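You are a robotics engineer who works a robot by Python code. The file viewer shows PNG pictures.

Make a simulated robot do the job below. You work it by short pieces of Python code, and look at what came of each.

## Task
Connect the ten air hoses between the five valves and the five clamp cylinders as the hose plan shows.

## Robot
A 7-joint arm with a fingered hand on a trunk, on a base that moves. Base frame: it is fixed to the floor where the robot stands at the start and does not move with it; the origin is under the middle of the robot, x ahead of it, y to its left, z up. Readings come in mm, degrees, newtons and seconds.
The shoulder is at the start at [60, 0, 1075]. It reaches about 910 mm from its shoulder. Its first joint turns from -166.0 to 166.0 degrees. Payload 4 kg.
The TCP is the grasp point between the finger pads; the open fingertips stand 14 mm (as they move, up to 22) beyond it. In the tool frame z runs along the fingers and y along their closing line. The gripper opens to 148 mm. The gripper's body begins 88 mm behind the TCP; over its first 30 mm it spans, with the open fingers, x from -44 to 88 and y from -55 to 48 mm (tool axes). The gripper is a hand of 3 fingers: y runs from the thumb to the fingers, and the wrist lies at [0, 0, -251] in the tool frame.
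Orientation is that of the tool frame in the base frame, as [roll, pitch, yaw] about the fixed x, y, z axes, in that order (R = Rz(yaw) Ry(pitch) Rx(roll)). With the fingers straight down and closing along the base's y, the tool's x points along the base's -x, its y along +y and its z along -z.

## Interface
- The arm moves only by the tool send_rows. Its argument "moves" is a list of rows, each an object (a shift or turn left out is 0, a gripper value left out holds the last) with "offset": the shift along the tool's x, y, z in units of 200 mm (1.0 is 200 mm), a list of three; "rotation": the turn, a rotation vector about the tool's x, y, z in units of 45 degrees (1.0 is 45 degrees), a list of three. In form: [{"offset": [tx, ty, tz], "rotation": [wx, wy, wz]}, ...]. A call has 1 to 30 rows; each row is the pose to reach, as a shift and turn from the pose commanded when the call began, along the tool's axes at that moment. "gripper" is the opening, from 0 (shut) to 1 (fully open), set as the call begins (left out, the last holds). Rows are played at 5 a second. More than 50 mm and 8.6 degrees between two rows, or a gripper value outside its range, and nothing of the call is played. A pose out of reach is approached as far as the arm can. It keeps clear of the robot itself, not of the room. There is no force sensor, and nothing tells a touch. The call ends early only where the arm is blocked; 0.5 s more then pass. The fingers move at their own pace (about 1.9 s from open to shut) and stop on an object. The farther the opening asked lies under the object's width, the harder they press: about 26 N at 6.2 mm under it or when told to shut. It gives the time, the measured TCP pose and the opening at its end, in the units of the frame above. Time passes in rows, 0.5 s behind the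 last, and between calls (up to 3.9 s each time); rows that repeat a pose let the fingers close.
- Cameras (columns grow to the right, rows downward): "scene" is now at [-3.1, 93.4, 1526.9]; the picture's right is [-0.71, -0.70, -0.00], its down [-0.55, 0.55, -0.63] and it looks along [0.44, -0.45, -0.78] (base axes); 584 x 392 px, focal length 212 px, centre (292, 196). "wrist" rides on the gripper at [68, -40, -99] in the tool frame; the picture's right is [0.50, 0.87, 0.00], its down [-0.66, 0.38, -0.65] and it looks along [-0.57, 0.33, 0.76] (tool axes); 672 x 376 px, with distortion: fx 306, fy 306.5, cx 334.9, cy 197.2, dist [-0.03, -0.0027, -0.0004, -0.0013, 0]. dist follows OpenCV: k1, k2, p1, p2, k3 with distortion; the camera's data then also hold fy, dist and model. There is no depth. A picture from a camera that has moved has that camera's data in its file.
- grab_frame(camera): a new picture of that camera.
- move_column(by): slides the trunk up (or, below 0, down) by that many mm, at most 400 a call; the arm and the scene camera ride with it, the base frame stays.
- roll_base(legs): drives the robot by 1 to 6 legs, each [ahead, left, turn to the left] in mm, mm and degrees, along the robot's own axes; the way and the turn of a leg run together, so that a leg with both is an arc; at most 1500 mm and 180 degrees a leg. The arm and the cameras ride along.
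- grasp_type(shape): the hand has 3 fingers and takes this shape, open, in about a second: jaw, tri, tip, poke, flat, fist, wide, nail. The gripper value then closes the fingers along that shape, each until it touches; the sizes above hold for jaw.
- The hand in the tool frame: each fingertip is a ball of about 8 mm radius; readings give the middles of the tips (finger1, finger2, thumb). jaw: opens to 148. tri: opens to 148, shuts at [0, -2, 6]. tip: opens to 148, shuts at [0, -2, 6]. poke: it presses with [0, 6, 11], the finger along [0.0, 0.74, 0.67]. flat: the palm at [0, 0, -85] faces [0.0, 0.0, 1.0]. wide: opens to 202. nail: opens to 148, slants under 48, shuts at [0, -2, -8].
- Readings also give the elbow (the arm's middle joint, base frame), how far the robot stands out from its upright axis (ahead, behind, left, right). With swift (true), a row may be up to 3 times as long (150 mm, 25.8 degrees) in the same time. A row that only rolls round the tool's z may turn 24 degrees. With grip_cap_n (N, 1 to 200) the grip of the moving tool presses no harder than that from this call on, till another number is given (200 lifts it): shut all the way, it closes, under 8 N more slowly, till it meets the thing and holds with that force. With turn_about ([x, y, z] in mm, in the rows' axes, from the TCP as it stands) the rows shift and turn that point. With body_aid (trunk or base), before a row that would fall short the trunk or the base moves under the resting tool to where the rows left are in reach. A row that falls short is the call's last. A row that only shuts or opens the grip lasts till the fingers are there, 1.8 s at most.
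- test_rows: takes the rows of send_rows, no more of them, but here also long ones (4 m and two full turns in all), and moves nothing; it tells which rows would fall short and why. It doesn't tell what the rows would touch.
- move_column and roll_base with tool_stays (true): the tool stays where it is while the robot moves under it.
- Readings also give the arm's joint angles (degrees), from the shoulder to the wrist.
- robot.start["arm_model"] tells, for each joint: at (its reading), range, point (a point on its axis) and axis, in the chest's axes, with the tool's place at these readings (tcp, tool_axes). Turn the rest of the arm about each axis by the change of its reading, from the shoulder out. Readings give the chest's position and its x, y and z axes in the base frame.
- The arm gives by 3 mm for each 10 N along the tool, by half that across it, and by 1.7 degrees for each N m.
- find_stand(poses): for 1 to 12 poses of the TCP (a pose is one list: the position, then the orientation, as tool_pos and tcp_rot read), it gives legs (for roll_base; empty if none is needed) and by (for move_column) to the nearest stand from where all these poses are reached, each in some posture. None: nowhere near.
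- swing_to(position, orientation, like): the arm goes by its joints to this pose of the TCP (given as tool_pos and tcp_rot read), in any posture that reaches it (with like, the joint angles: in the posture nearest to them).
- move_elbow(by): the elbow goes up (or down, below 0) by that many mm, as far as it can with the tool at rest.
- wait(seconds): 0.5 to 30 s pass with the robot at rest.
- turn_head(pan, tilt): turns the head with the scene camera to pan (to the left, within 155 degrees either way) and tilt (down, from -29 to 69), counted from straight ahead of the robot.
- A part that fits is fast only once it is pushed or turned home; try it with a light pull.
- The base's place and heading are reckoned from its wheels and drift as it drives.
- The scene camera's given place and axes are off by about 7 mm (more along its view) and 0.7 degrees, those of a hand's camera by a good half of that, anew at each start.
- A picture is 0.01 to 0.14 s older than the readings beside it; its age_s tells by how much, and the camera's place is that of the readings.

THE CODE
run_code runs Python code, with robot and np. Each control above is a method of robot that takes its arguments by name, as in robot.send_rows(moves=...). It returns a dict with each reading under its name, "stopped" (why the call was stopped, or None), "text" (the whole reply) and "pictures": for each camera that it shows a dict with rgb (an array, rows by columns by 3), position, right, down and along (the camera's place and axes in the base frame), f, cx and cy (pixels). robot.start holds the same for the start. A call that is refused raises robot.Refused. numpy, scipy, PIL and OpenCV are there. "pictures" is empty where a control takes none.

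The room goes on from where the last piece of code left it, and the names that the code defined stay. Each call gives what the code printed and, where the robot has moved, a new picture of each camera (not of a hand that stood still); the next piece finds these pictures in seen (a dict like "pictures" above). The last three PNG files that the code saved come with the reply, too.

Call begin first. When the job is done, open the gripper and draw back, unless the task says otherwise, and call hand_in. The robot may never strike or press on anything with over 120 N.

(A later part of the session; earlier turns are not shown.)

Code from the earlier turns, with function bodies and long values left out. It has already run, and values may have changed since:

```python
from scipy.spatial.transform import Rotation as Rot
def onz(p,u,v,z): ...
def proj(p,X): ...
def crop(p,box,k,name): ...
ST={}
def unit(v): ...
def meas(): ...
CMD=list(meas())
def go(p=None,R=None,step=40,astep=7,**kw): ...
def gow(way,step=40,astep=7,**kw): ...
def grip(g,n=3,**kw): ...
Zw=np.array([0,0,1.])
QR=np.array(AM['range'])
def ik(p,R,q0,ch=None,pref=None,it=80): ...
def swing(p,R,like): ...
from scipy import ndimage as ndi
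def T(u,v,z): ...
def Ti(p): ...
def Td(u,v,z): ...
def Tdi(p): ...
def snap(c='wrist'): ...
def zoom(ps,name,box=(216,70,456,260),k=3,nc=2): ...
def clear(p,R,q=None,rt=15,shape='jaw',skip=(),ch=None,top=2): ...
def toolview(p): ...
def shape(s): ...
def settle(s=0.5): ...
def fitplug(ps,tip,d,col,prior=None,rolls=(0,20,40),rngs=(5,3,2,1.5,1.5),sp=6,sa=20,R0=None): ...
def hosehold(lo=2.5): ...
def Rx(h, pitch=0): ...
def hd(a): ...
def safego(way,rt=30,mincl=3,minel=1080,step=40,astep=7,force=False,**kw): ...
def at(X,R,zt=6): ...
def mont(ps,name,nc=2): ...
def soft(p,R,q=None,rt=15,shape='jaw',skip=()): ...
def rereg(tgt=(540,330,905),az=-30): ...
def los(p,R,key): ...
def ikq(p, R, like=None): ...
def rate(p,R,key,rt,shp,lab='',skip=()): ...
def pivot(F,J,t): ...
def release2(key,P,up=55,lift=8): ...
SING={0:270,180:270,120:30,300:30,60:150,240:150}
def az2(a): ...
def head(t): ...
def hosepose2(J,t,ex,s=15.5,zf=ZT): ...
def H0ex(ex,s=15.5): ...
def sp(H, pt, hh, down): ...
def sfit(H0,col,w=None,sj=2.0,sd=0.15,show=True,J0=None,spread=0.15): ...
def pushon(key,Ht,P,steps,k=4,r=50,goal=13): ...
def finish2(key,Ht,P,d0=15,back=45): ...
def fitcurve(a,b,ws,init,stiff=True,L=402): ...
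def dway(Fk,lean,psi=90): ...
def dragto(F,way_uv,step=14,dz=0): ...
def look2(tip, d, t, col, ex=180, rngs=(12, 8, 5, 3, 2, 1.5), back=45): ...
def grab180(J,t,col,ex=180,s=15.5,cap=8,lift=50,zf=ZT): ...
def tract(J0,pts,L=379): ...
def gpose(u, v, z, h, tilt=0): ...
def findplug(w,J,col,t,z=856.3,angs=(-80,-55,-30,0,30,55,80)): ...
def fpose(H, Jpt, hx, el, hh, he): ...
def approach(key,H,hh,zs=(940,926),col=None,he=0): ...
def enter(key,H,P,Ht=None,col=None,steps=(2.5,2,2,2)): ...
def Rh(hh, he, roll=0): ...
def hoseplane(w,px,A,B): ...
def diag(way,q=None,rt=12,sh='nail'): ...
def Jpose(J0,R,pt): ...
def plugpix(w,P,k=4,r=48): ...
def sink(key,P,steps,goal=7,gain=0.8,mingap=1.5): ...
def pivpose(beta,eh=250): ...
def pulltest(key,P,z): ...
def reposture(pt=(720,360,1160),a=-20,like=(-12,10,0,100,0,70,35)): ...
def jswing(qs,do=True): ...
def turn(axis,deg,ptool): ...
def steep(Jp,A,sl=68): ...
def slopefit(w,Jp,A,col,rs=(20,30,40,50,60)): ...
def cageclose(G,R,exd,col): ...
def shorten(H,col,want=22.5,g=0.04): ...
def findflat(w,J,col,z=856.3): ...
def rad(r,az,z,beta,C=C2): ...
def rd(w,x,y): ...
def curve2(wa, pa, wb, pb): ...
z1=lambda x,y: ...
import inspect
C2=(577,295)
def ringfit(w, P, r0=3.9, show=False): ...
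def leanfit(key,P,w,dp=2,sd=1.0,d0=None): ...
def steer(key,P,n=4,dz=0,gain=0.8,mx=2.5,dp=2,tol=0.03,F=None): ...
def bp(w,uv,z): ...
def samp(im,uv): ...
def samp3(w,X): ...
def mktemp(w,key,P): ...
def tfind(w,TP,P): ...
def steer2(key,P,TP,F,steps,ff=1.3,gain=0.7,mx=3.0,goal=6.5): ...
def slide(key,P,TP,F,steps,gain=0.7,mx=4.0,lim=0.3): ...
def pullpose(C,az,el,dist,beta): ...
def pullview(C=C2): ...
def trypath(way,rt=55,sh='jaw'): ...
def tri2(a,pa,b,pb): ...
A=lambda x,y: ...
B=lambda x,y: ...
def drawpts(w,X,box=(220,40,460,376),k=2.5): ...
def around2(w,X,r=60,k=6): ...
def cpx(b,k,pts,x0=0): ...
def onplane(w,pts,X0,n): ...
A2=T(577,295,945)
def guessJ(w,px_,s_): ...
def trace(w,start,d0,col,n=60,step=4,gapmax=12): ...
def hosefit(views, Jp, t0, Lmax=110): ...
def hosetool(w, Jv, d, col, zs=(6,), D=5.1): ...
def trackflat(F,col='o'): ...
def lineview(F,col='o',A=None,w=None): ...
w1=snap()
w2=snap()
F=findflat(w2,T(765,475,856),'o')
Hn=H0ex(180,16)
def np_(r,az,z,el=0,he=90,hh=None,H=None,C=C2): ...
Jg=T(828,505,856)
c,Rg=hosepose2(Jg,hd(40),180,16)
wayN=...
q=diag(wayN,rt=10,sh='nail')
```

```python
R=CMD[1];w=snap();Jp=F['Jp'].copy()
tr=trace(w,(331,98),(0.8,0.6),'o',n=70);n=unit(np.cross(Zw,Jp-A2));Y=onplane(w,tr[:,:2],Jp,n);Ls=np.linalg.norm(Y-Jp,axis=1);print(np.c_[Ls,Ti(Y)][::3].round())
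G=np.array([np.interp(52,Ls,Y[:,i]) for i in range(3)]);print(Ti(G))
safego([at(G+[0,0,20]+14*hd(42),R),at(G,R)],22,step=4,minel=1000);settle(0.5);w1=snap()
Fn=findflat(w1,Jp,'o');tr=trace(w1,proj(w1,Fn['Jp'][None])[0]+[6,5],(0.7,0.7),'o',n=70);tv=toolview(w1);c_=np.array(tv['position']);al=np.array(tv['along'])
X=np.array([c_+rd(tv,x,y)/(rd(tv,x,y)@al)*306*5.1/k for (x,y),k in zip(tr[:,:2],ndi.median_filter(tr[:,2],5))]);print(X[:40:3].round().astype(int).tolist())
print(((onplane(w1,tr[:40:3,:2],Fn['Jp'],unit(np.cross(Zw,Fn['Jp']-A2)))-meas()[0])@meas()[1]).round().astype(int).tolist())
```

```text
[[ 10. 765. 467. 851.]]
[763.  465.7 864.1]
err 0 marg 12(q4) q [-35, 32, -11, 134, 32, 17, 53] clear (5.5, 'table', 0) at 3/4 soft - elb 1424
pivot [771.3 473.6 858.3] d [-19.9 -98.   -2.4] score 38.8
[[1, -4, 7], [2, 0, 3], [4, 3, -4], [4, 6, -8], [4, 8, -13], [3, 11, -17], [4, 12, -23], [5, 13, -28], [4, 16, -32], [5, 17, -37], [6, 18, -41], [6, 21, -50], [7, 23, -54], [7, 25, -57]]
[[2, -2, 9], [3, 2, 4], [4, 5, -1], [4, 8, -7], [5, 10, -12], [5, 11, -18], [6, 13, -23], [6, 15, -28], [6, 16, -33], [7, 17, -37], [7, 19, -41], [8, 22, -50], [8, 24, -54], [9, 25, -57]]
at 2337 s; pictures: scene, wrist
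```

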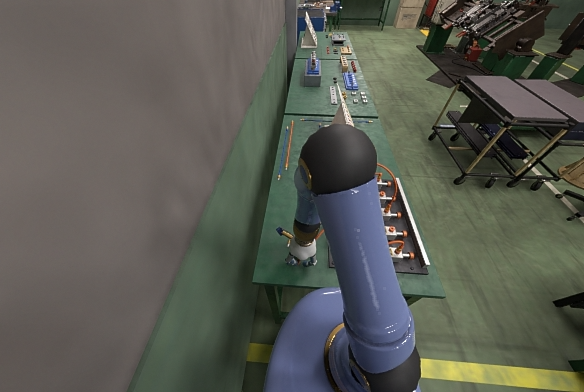

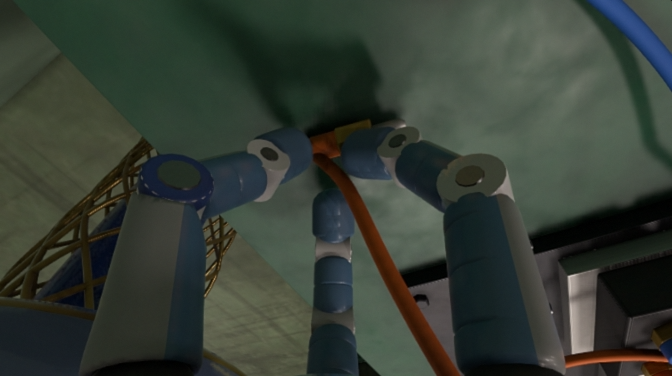

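```python
print(ST['fingertips'],Tdi(meas()[0]-CMD[0]),((Fn['Jp']-meas()[0])@meas()[1]).round(1))
go(CMD[0]+R@[3,3,-7.5],step=2);w4=snap();print(ST['fingertips'],Ti(meas()[0]+meas()[1]@[0,0,7]))
print(grip(0,n=6,grip_cap_n=8));w5=snap()
go(CMD[0]+[0,0,12],step=3);w6=snap();print(grip(0,n=2,grip_cap_n=12))
go(CMD[0]+[0,0,50]+8*hd(222),step=6);settle(1.5);w8=snap();print(ST['finger_gap'],ST['fingertips'])
zoom([w4,w5,w6,w8],'a.png',(250,60,420,260),2.6,4)
```

```text
[[14.9, 5.0, 3.3], [-16.2, 9.0, 5.7], [-0.4, -19.6, 6.3]] [-2.   2.3  4.1] [  0.5 -11.2  16.4]
[[18.9, 17.1, 7.5], [-16.2, 9.0, 5.7], [-0.4, -19.6, 6.3]] [759.2 464.8 872.3]
(0.0, [[16.0, 11.6, 6.9], [-3.0, 2.7, 7.4], [0.1, -7.9, 6.9]])
(0.0, [[15.9, 8.1, 7.5], [-3.0, 2.7, 7.4], [0.2, -7.2, 7.4]])
0.0 [[15.9, 8.1, 7.5], [-3.5, 2.3, 5.4], [0.2, -7.2, 7.4]]
at 2346 s; pictures: scene, wrist, a.png
```

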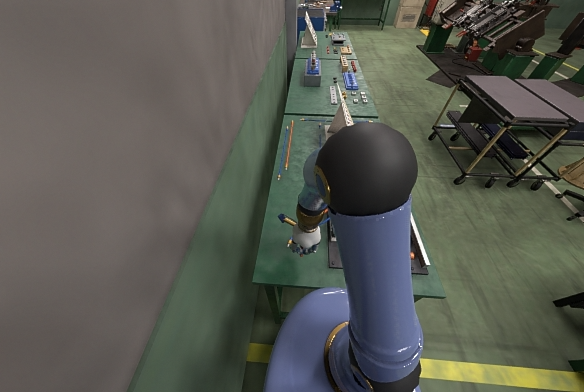

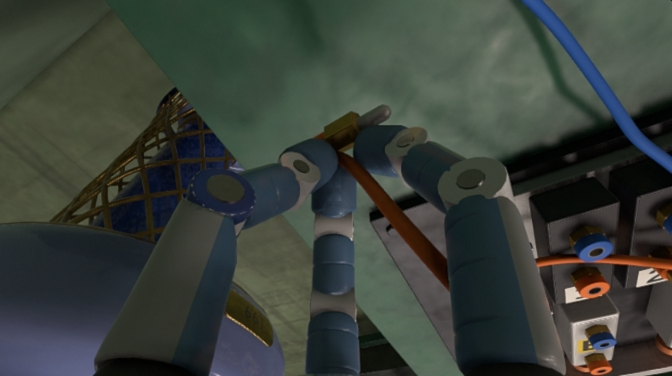

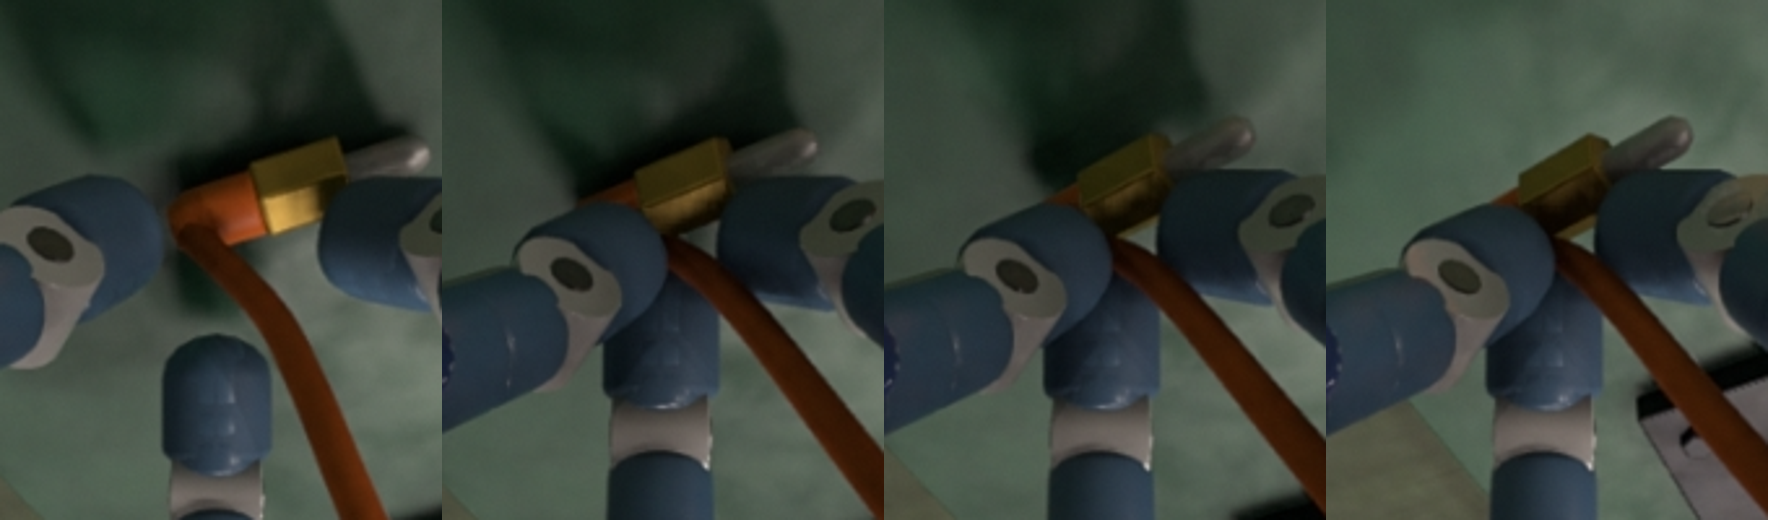

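```python
tv=toolview(w8);Hf=fitplug([tv],np.array([30.,5,22]),unit([0.75,0.6,0.1]),'o',rngs=(14,10,6,4,2,1.5),sp=20,sa=30);print(Hf['tip'],Hf['d'],Hf['score'],Hf['tip']-43.5*Hf['d'])
R1=Rot.from_rotvec(Zw*np.radians(72)).as_matrix()@R
pt=T(577+312*np.cos(np.radians(40)),295+312*np.sin(np.radians(40)),915);way=[at(pt,R),at(pt-[0,0,15],R1),at(pt-[0,0,40],R1)];diag(way,rt=12,sh='jaw')
safego(way,12,step=5,astep=4,minel=1000);settle(0.5);w1=snap();crop(w1,(200,30,500,376),2.5,'a.png')
```

```text
[ 54.2  -6.4 -26.5] [ 0.9  0.3 -0.4] 14.7 [ 16.4 -18.7  -8.8]
[816. 495. 921.] wr [ 805.  488. 1172.] [-52, 23, -18, 134, 24, 25, 71] err 0 (56.7, 'table', 0) [(109, 'Dbtail', 5), (204, 'Ao3o', 19)]
[816. 495. 906.] wr [ 819.  482. 1157.] [-39, 26, -2, 132, 5, 25, 19] err 0 (41.7, 'table', 0) [(104, 'Dbtail', 17), (184, 'Ao3o', 19)]
[816. 495. 881.] wr [ 819.  482. 1132.] [-38, 31, -1, 132, 5, 21, 18] err 0 (16.7, 'table', 0) [(89, 'Dbtail', 18), (180, 'Ao3o', 19)]
err 0 marg 13(q4) q [-38, 31, -1, 132, 5, 21, 18] clear (16.7, 'table', 0) at 18/19 soft - elb 1429
at 2357 s; pictures: scene, wrist, a.png
```

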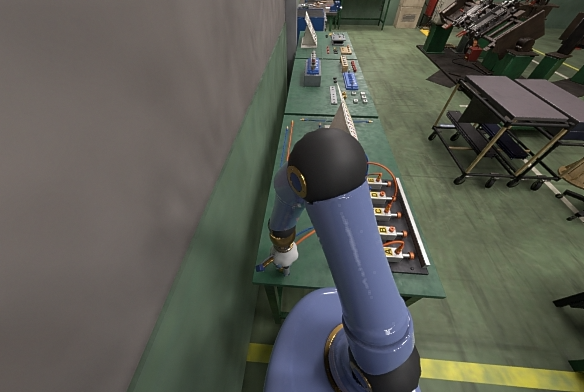

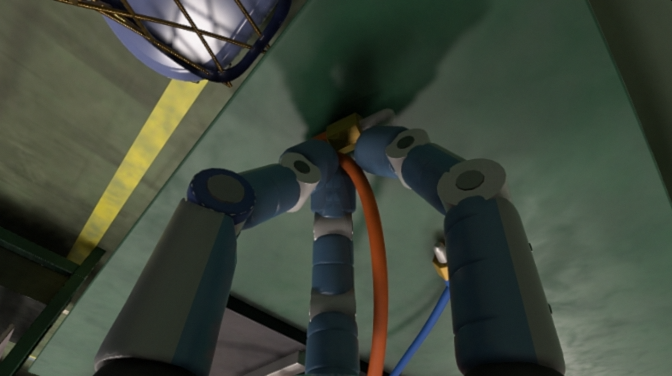

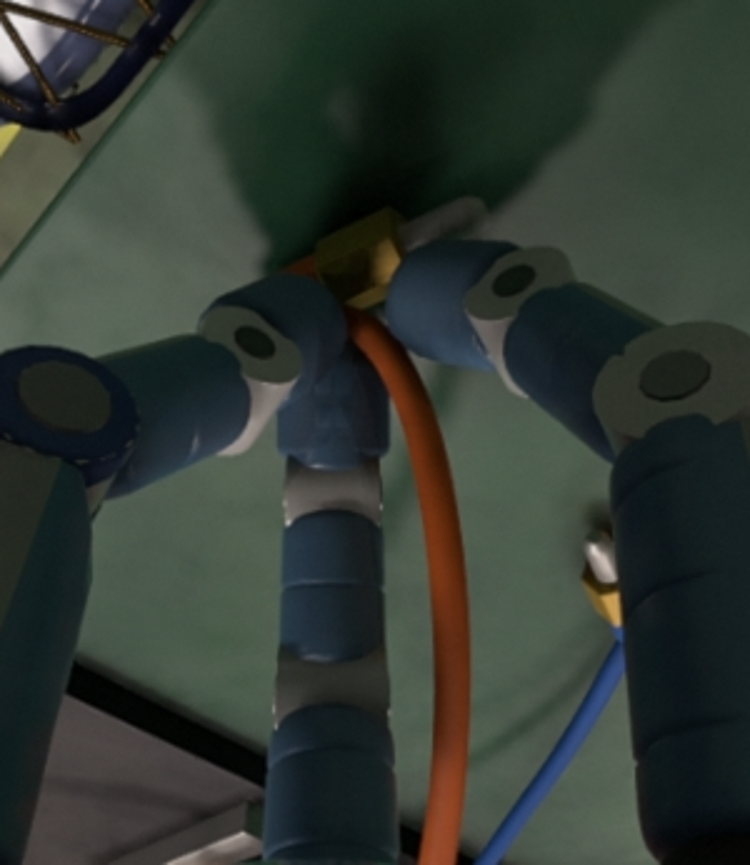

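```python
go(CMD[0]-[0,0,4],step=2);print(grip(0.18,n=4));settle(1);w1=snap()
go(CMD[0]+[0,0,18]+6*hd(70),step=3);settle(0.5);w2=snap();zoom([w1,w2],'a.png',(200,30,500,376),2.3,2)
```

```text
(27.8, [[18.7, 11.0, 5.9], [-19.4, 11.4, 4.9], [0.0, -22.1, 5.7]])
at 2363 s; pictures: scene, wrist, a.png
```

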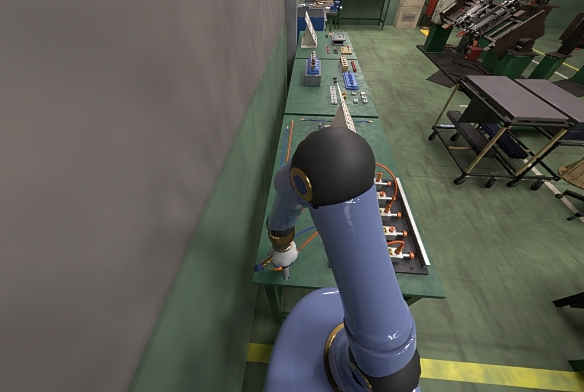

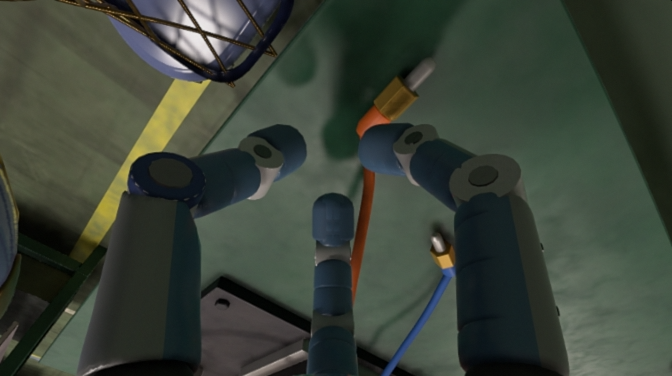

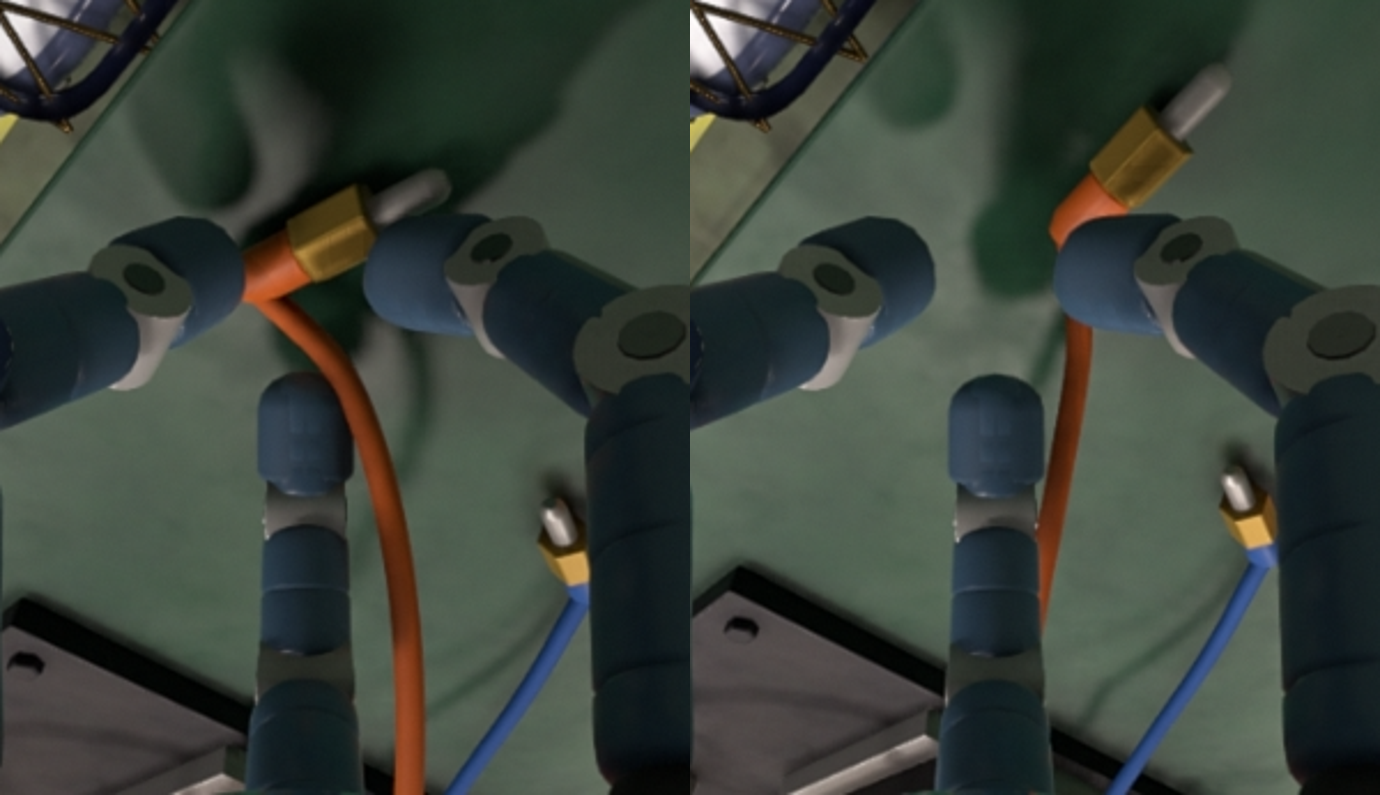

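```python
F=findflat(w2,onz(w2,362,132,T(0,0,856)[2]),'o');Jp=F['Jp'].copy()
safego([(CMD[0]+[0,0,60],CMD[1]),(T(815,490,1030),Rx(hd(0)))],25,step=15,minel=1000);wa=snap();shape('nail');grip(0.16,n=5)
way=[(T(815,490,1020),Rx(hd(310))),(T(815,490,1000),Rx(hd(265))),(T(835,510,960),Rx(hd(222)))];diag(way,rt=20)
safego(way,20,step=20,astep=7,minel=1000);settle(0.5);wb=snap();Fb=findflat(wb,Jp,'o')
```

```text
pivot [828.7 496.3 856. ] d [99.5 10.  -2.7] score 75.0
err 0 marg 15(q4) q [-42, 7, -6, 129, 1, 44, 36] clear (50.3, 'table', 0) at 0/7 soft - elb 1449
[ 815.  490. 1020.] wr [ 815.  490. 1271.] [-46, 8, -9, 130, 2, 42, 85] err 0 (54.3, 'wall', 40) [(181, 'Dbtail', 3), (233, 'Ao3o', 15)]
[ 815.  490. 1000.] wr [ 815.  490. 1251.] [-51, 11, -15, 131, 4, 39, 128] err 0 (88.7, 'wall', 31) [(163, 'Dbtail', 3), (215, 'Ao3o', 6)]
[835. 510. 960.] wr [ 835.  510. 1211.] [-60, 17, -20, 133, 11, 31, 170] err 0 (88.0, 'wall', 36) [(158, 'Dbtail', 3), (212, 'Ao3o', 7)]
err 0 marg 2(q7) q [-60, 17, -20, 133, 11, 31, 170] clear (49.0, 'wall', 40) at 5/30 soft - elb 1470
pivot [827.8 495.8 855.2] d [99.4 10.4  1.6] score 76.8
at 2375 s; pictures: scene, wrist
```

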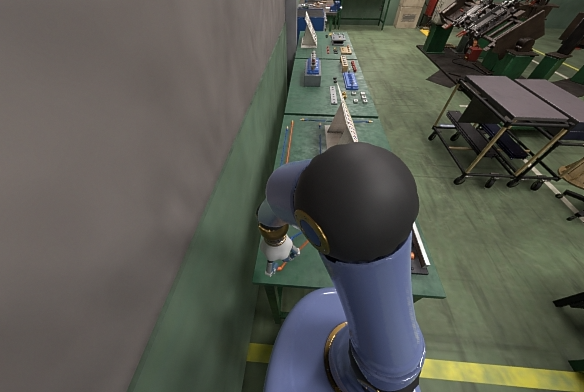

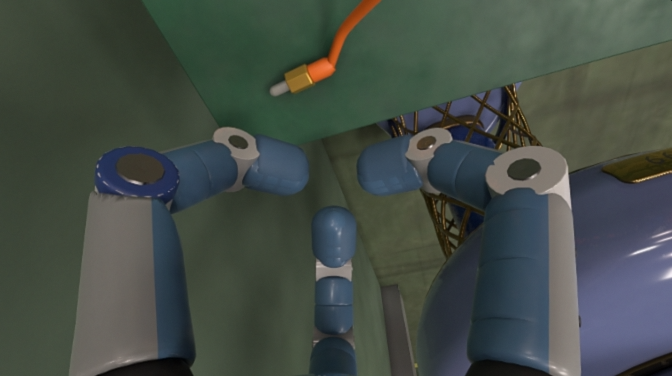

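```python
safego([(T(800,495,915),Rx(hd(228)))],20,step=12,minel=1000);settle(0.5);wc=snap();Fc=findflat(wc,Jp,'o');Fa=findflat(wa,Jp,'o')
mont([around2(w_,Jp+Td(0,0,0),45,6) for w_ in (wa,wb,wc)],'b.png',3);mont([wa,wc],'a.png',2)
```

```text
err 0 marg 9(q7) q [-50, 23, -16, 136, 17, 22, 152] clear (65.5, 'table', 0) at 2/3 soft - elb 1453
pivot [827.4 495.7 856.9] d [ 99.2   2.1 -12.3] score 24.4
pivot [829.3 496.  855.9] d [99.4 10.8 -2.9] score 47.9
(313, 14)
(300, 44)
(250, 105)
at 2376 s; pictures: scene, wrist, b.png, a.png
```

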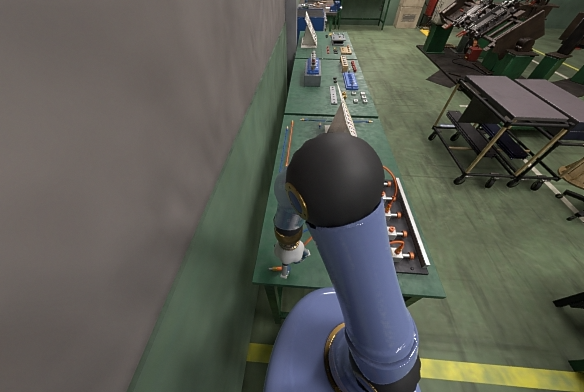

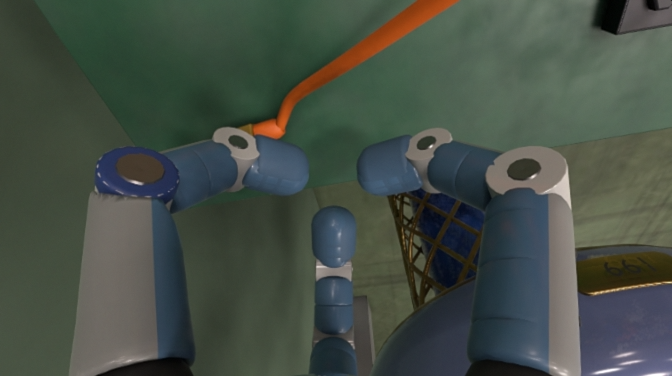

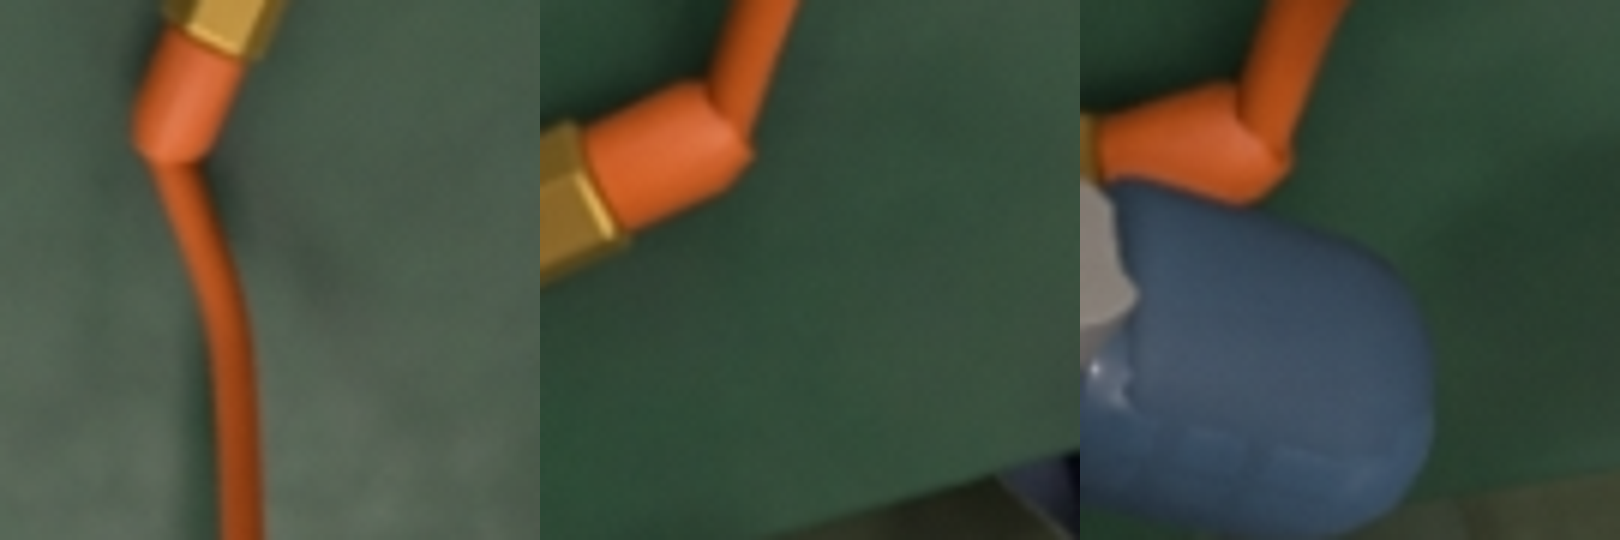

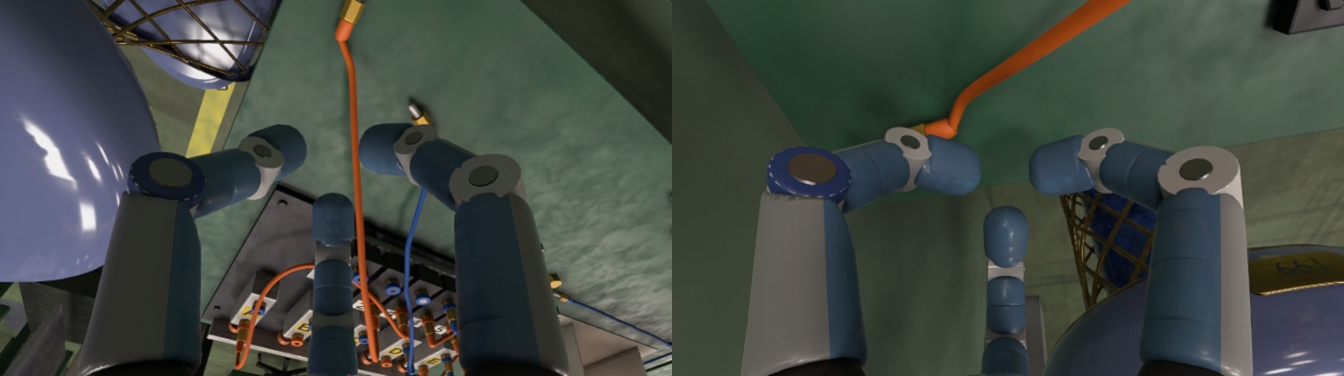

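```python
vs=[(wa,trace(wa,(342,40),(0.35,0.9),'o',n=40,step=3),Fa['Jp']),(wb,trace(wb,(332,61),(0.3,-0.95),'o',n=30,step=3),Fb['Jp']),(wc,trace(wc,(282,124),(0.3,-0.95),'o',n=50,step=3),Fb['Jp'])]
print([len(v[1]) for v in vs]);Jp=(Fb['Jp']+Fc['Jp'])/2;Jp[2]=T(0,0,856)[2]
Q=hosefit(vs,Jp,unit(hd(50)-0.3*Zw),Lmax=90);print(Ti(Q[[0,12,18,24,30,40,60]]).round(1))
mont([drawpts(w_,Q[::6]-Jp+Jv,(250,0,450,200),2.7) for w_,_,Jv in vs],'a.png',3)
```

```text
[40, 23, 50]
cost 14.6 [(15, 53, 12), (25, 52, 17), (40, 49, 24), (60, 44, 29), (100, 40, 33)]
[[827.6 495.8 856. ]
 [821.8 487.9 857.8]
 [818.9 484.3 859.3]
 [816.  481.  861.4]
 [813.2 478.  864.1]
 [808.2 473.7 869. ]
 [797.7 466.6 879.3]]
at 2376 s; pictures: a.png
```

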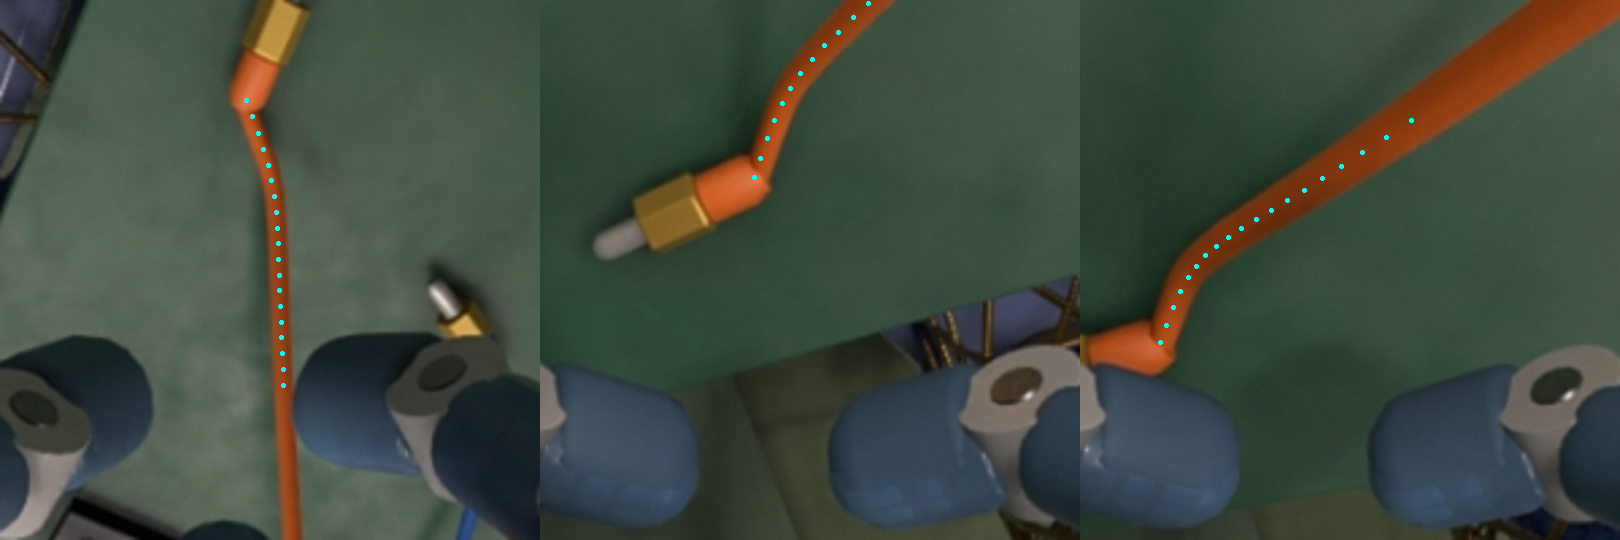

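```python
def nailpinch(G,t,pitch=0,cap=8,lift=70,g=0.15,zt=-7.5,back=None):
    R=Rx(hd(head(t)+180),pitch);c=G-R@np.array([0,-3.5,zt]);up=-R[:,2]
    safego([(c+22*up,R),(c,R)],20,step=6,gripper=g,mincl=-2,minel=1000);w0=snap()
    grip(0.0,n=7,grip_cap_n=cap);w1=snap();print('closed',ST['finger_gap'],ST['fingertips'])
    go(c+[0,0,20],R,step=6);go(c+[0,0,lift]-(12*unit(t*[1,1,0]) if back is None else back),R,step=10);settle(1);w2=snap();print(ST['finger_gap'],ST['fingertips'])
    zoom([w0,w1,w2],'a.png',(210,120,420,330),2.8,3);return w2
t=unit(Q[8]-Q[24]);print(head(t));w2=nailpinch(Q[19],t,pitch=-6)
```

```text
51.001028929326345
err 0 marg 12(q4) q [-55, 36, -15, 133, 16, 11, 156] clear (0.8, 'table', 12) at 2/3 soft - elb 1408
closed 4.7 [[7.1, 5.0, -9.1], [-10.6, 6.1, -8.4], [0.7, -10.4, -9.3]]
3.8 [[6.4, 5.0, -8.7], [-9.7, 7.0, -6.7], [0.1, -9.8, -7.9]]
at 2385 s; pictures: scene, wrist, a.png
```

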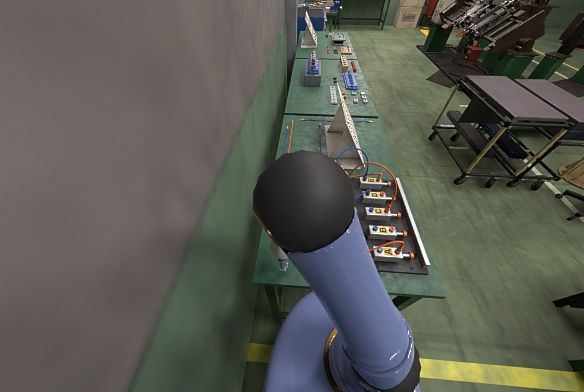

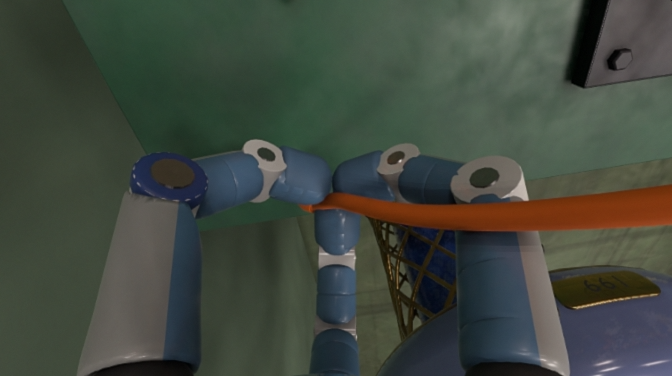

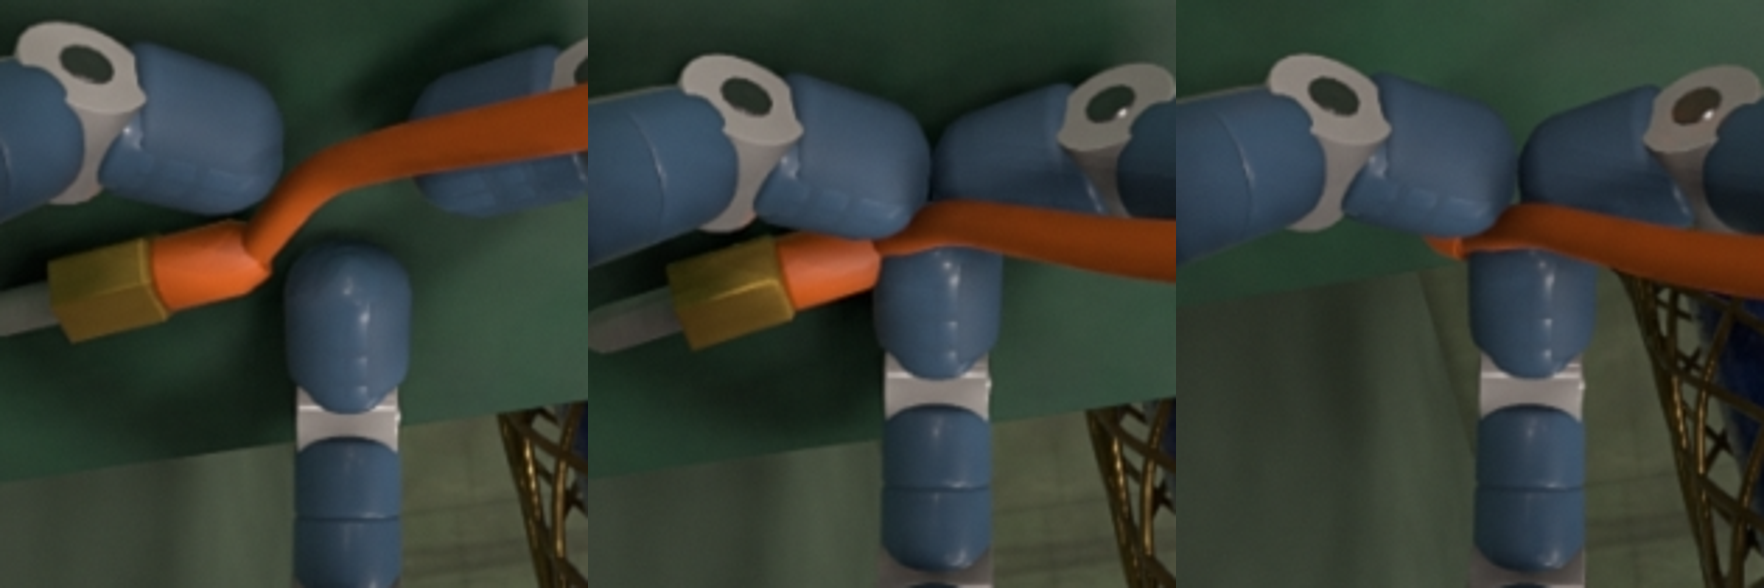

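```python
R=CMD[1];c=Q[19]-R@np.array([0,-3.5,-7.5])+10*hd(40)
gow([(c+[0,0,42]+38*hd(45),R),(c+[0,0,22]+8*hd(45),R),(c+[0,0,1],R)],step=4);w0=snap();print(grip(0.17,n=4));settle(0.5);w1=snap()
go(CMD[0]+[0,0,14]-4*R[:,1]*0,step=3);settle(0.5);w2=snap();zoom([w0,w1,w2],'a.png',(210,100,450,330),2.4,3)
```

```text
(25.0, [[18.7, 9.9, -7.6], [-18.1, 10.2, -7.5], [-0.4, -20.1, -8.3]])
at 2397 s; pictures: scene, wrist, a.png
```

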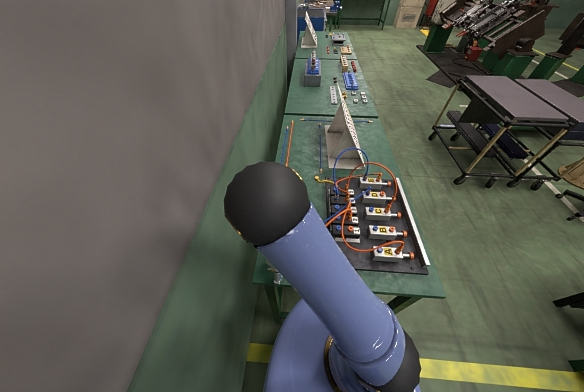

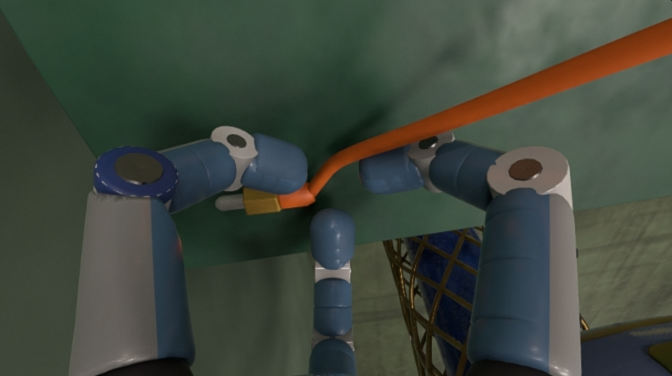

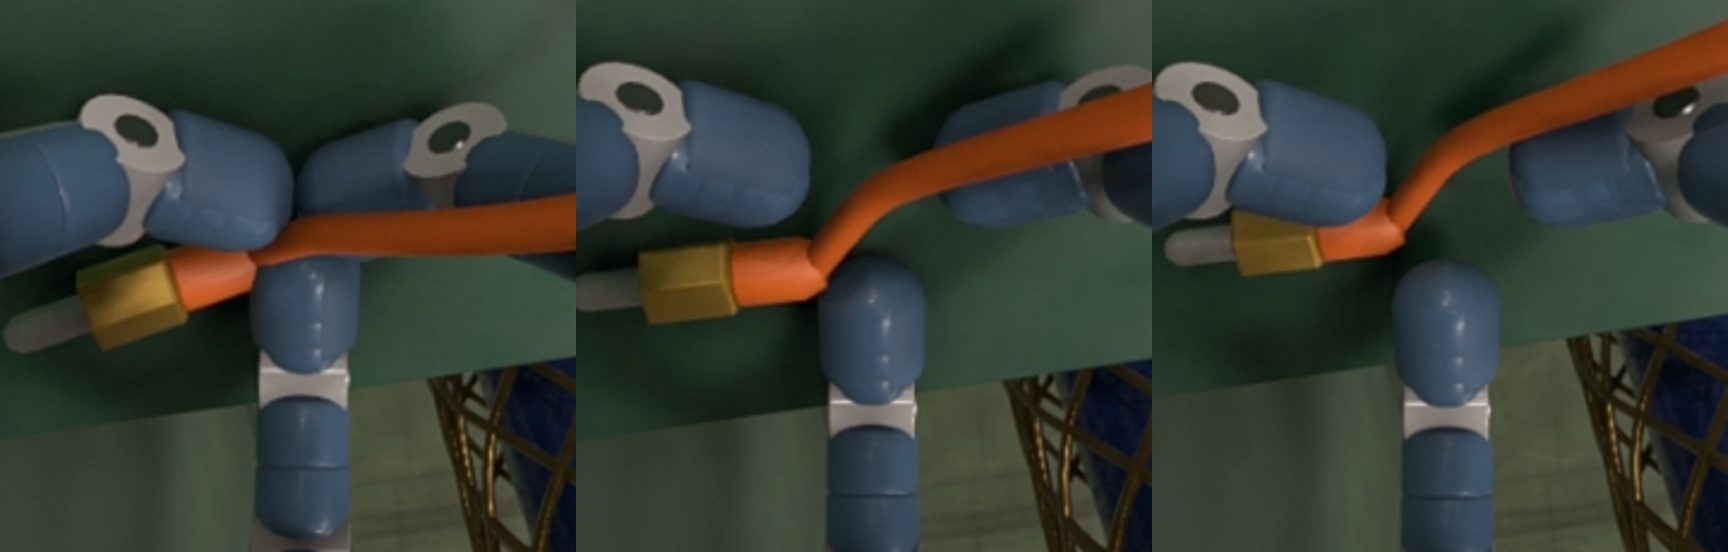

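```python
print(ST['joint angles'],Ti(np.array(ST['elbow'])))
go(CMD[0]+6*R[:,1]+[0,0,6],step=3);go(CMD[0]+[0,0,28]+14*hd(50),step=5);settle(1);wa=snap();Fa=findflat(wa,Jp+8*hd(40),'o')
safego([(CMD[0]+[0,0,22]+20*hd(50),R)],20,step=8,minel=1000);safego([(CMD[0]-62*R[:,1]+[0,0,8],R)],20,step=10,minel=1000);settle(0.5);wb=snap();Fb=findflat(wb,Fa['Jp'],'o');mont([wa,wb],'a.png',2)
```

```text
[-63.5, 34.9, -22.7, 133.9, 28.6, 14.1, 145.6] [ 808.8  640.8 1413.9]
pivot [832.1 502.2 856.9] d [99.6 -1.  -8.8] score 49.5
err 0 marg 12(q4) q [-81, 26, -36, 135, 22, 24, 157] clear (60.8, 'table', 12) at 0/2 soft - elb 1442
err 0 marg 14(q7) q [-79, 32, -35, 123, 22, 32, 158] clear (22.3, 'wall', 39) at 2/3 soft - elb 1429
pivot [833.7 503.5 855.3] d [99.9 -4.1 -0.9] score 54.3
at 2404 s; pictures: scene, wrist, a.png
```

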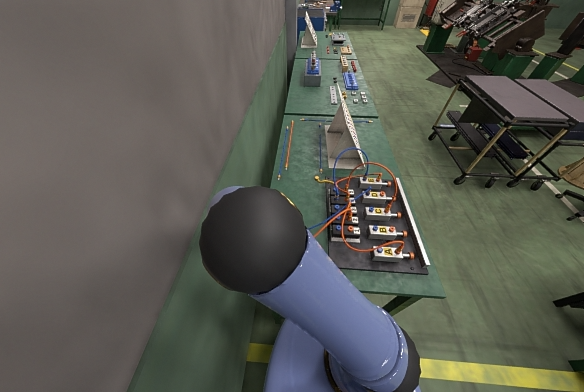

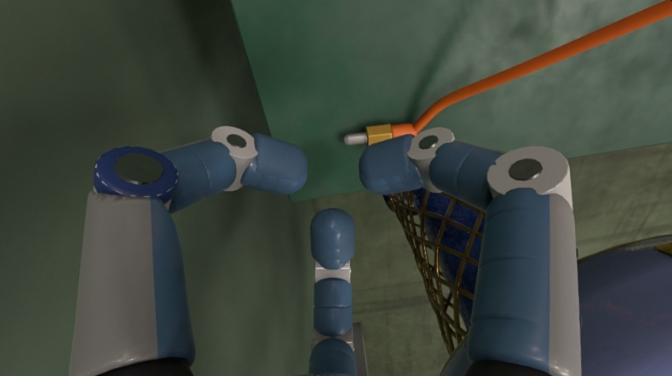

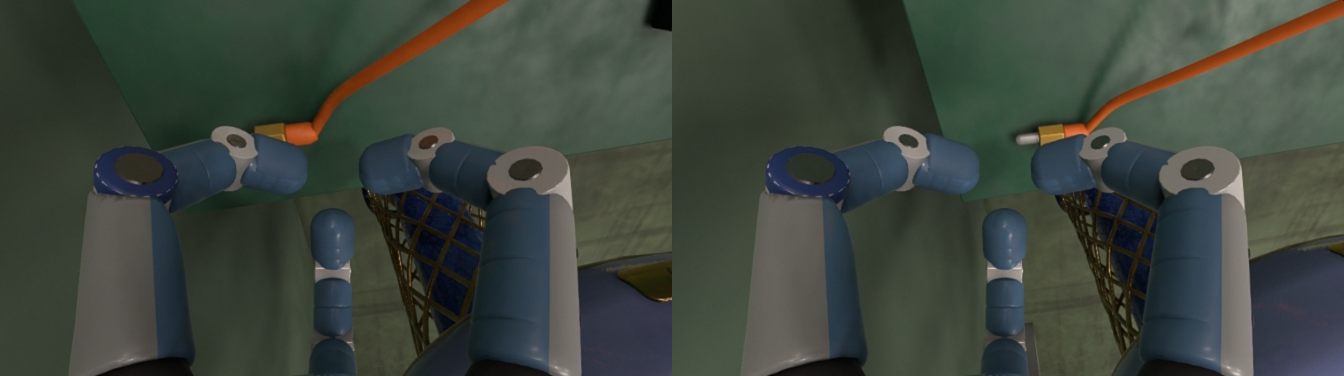

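```python
vs=[(wa,trace(wa,(318,126),(0.4,-0.9),'o',n=50,step=3),Fa['Jp']),(wb,trace(wb,(417,125),(0.7,-0.7),'o',n=50,step=3),Fb['Jp'])]
Jp=(Fa['Jp']+Fb['Jp'])/2;Jp[2]=T(0,0,856)[2];Q=hosefit(vs,Jp,unit(hd(50)-0.3*Zw),Lmax=110);print(Ti(Q[[0,10,21,32,40,60]]).round(1))
mont([drawpts(w_,Q[::6]-Jp+Jv,(280,0,520,200),2.7) for w_,_,Jv in vs],'a.png',2)
t=unit(Q[10]-Q[32]);G=(Q[10]+Q[32]+Q[21])/3;print(head(t),np.degrees(np.arcsin(t[2])),Ti(G))
for pt_ in (-14,-18,-22):
    R_=Rx(hd(head(t)+180),pt_);c=G-R_@np.array([0,-3.5,-8]);diag([(c-40*R_[:,2],R_),(c,R_)],rt=17.5)
```

```text
cost 8.3 [(15, 54, 22), (25, 53, 24), (40, 48, 26), (60, 43, 30), (100, 37, 28)]
[[832.9 502.9 856. ]
 [827.3 495.3 859.7]
 [821.3 487.3 864.2]
 [814.6 480.5 869.3]
 [809.1 476.5 873.5]
 [795.3 467.4 885.3]]
49.303458834733114 -26.388052402254633 [821.1 487.7 864.4]
[823. 496. 895.] wr [ 863.  542. 1139.] [-84, 35, -38, 134, 21, 19, 161] err 0 (42.0, 'table', 12) [(112, 'Dbtail', 3), (189, 'Ao3o', 7)]
[817. 489. 857.] wr [ 857.  535. 1100.] [-76, 40, -30, 133, 25, 12, 158] err 0 (3.2, 'table', 12) [(91, 'Dbtail', 3), (176, 'Ao3o', 7)]
[825. 497. 895.] wr [ 875.  556. 1134.] [-90, 37, -42, 134, 19, 19, 167] err 0 (39.3, 'table', 15) [(115, 'Dbtail', 3), (195, 'Ao3o', 7)]
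[817. 488. 857.] wr [ 867.  547. 1095.] [-82, 43, -34, 133, 22, 12, 164] err 0 (1.2, 'table', 15) [(92, 'Dbtail', 3), (179, 'Ao3o', 7)]
[826. 499. 894.] wr [ 888.  570. 1127.] [-97, 41, -46, 134, 19, 20, 171] err 0 (36.0, 'table', 15) [(118, 'Dbtail', 3), (201, 'Ao3o', 7)]
[816. 488. 857.] wr [ 878.  559. 1090.] [-88, 46, -38, 133, 21, 13, 168] err 0 (-1.1, 'table', 15) [(94, 'Dbtail', 3), (182, 'Ao3o', 7)]
at 2404 s; pictures: a.png
```

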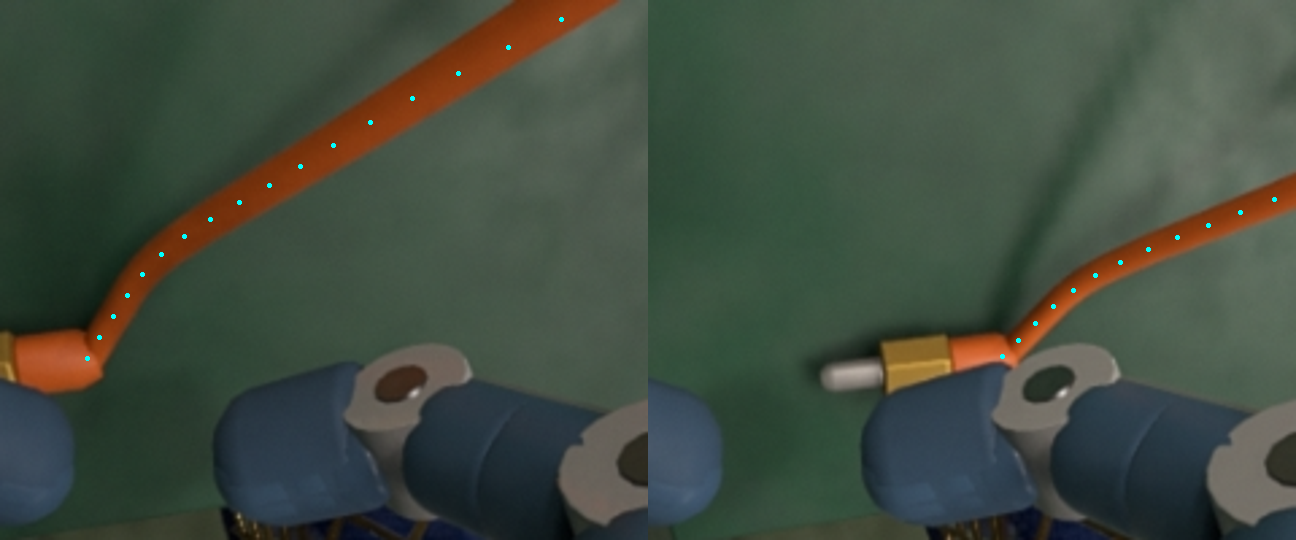

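```python
way=[(T(835,505,965),Rx(hd(245))),(T(850,490,945),Rx(hd(330)))];diag(way,rt=20)
safego(way,20,step=20,astep=7,minel=1000);settle(0.5);wc=snap();Fc=findflat(wc,Jp,'o');u0=proj(wc,np.array([Fc['Jp'],Fc['Jp']+Q[8]-Q[0]]));print(u0)
vs.append((wc,trace(wc,u0[1],unit(u0[1]-u0[0]),'o',n=50,step=3),Fc['Jp']))
Jp=(Fa['Jp']+Fb['Jp']+Fc['Jp'])/3;Jp[2]=T(0,0,856)[2];Q=hosefit(vs,Jp,unit(hd(50)-0.3*Zw),Lmax=110);print(len(vs[-1][1]),Ti(Q[[0,10,21,32,40,60]]).round(1))
mont([drawpts(w_,Q[::6]-Jp+Jv,(280,0,520,240),2.3) for w_,_,Jv in vs],'a.png',3)
```

```text
[835. 505. 965.] wr [ 835.  505. 1216.] [-71, 18, -33, 132, 18, 33, 139] err 0 (74.1, 'wall', 31) [(148, 'Dbtail', 3), (211, 'Ao3o', 7)]
[850. 490. 945.] wr [ 850.  490. 1196.] [-52, 22, -11, 129, 8, 30, 64] err 0 (13.9, 'wall', 40) [(138, 'Dbtail', 3), (214, 'Ao3o', 19)]
err 0 marg 15(q4) q [-52, 22, -11, 129, 8, 30, 64] clear (13.9, 'wall', 40) at 20/21 soft - elb 1440
pivot [831.7 503.6 853.8] d [99.8 -4.9 -4.6] score 69.8
[[316.8 118. ]
 [325.9 126. ]]
cost 8.4 [(15, 54, 21), (25, 53, 23), (40, 48, 26), (60, 43, 29), (100, 40, 33)]
41 [[832.5 503.1 856. ]
 [826.9 495.5 859.5]
 [820.9 487.6 864. ]
 [814.3 480.8 869.4]
 [808.8 476.7 873.6]
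 [794.7 467.7 885. ]]
at 2409 s; pictures: scene, wrist, a.png
```

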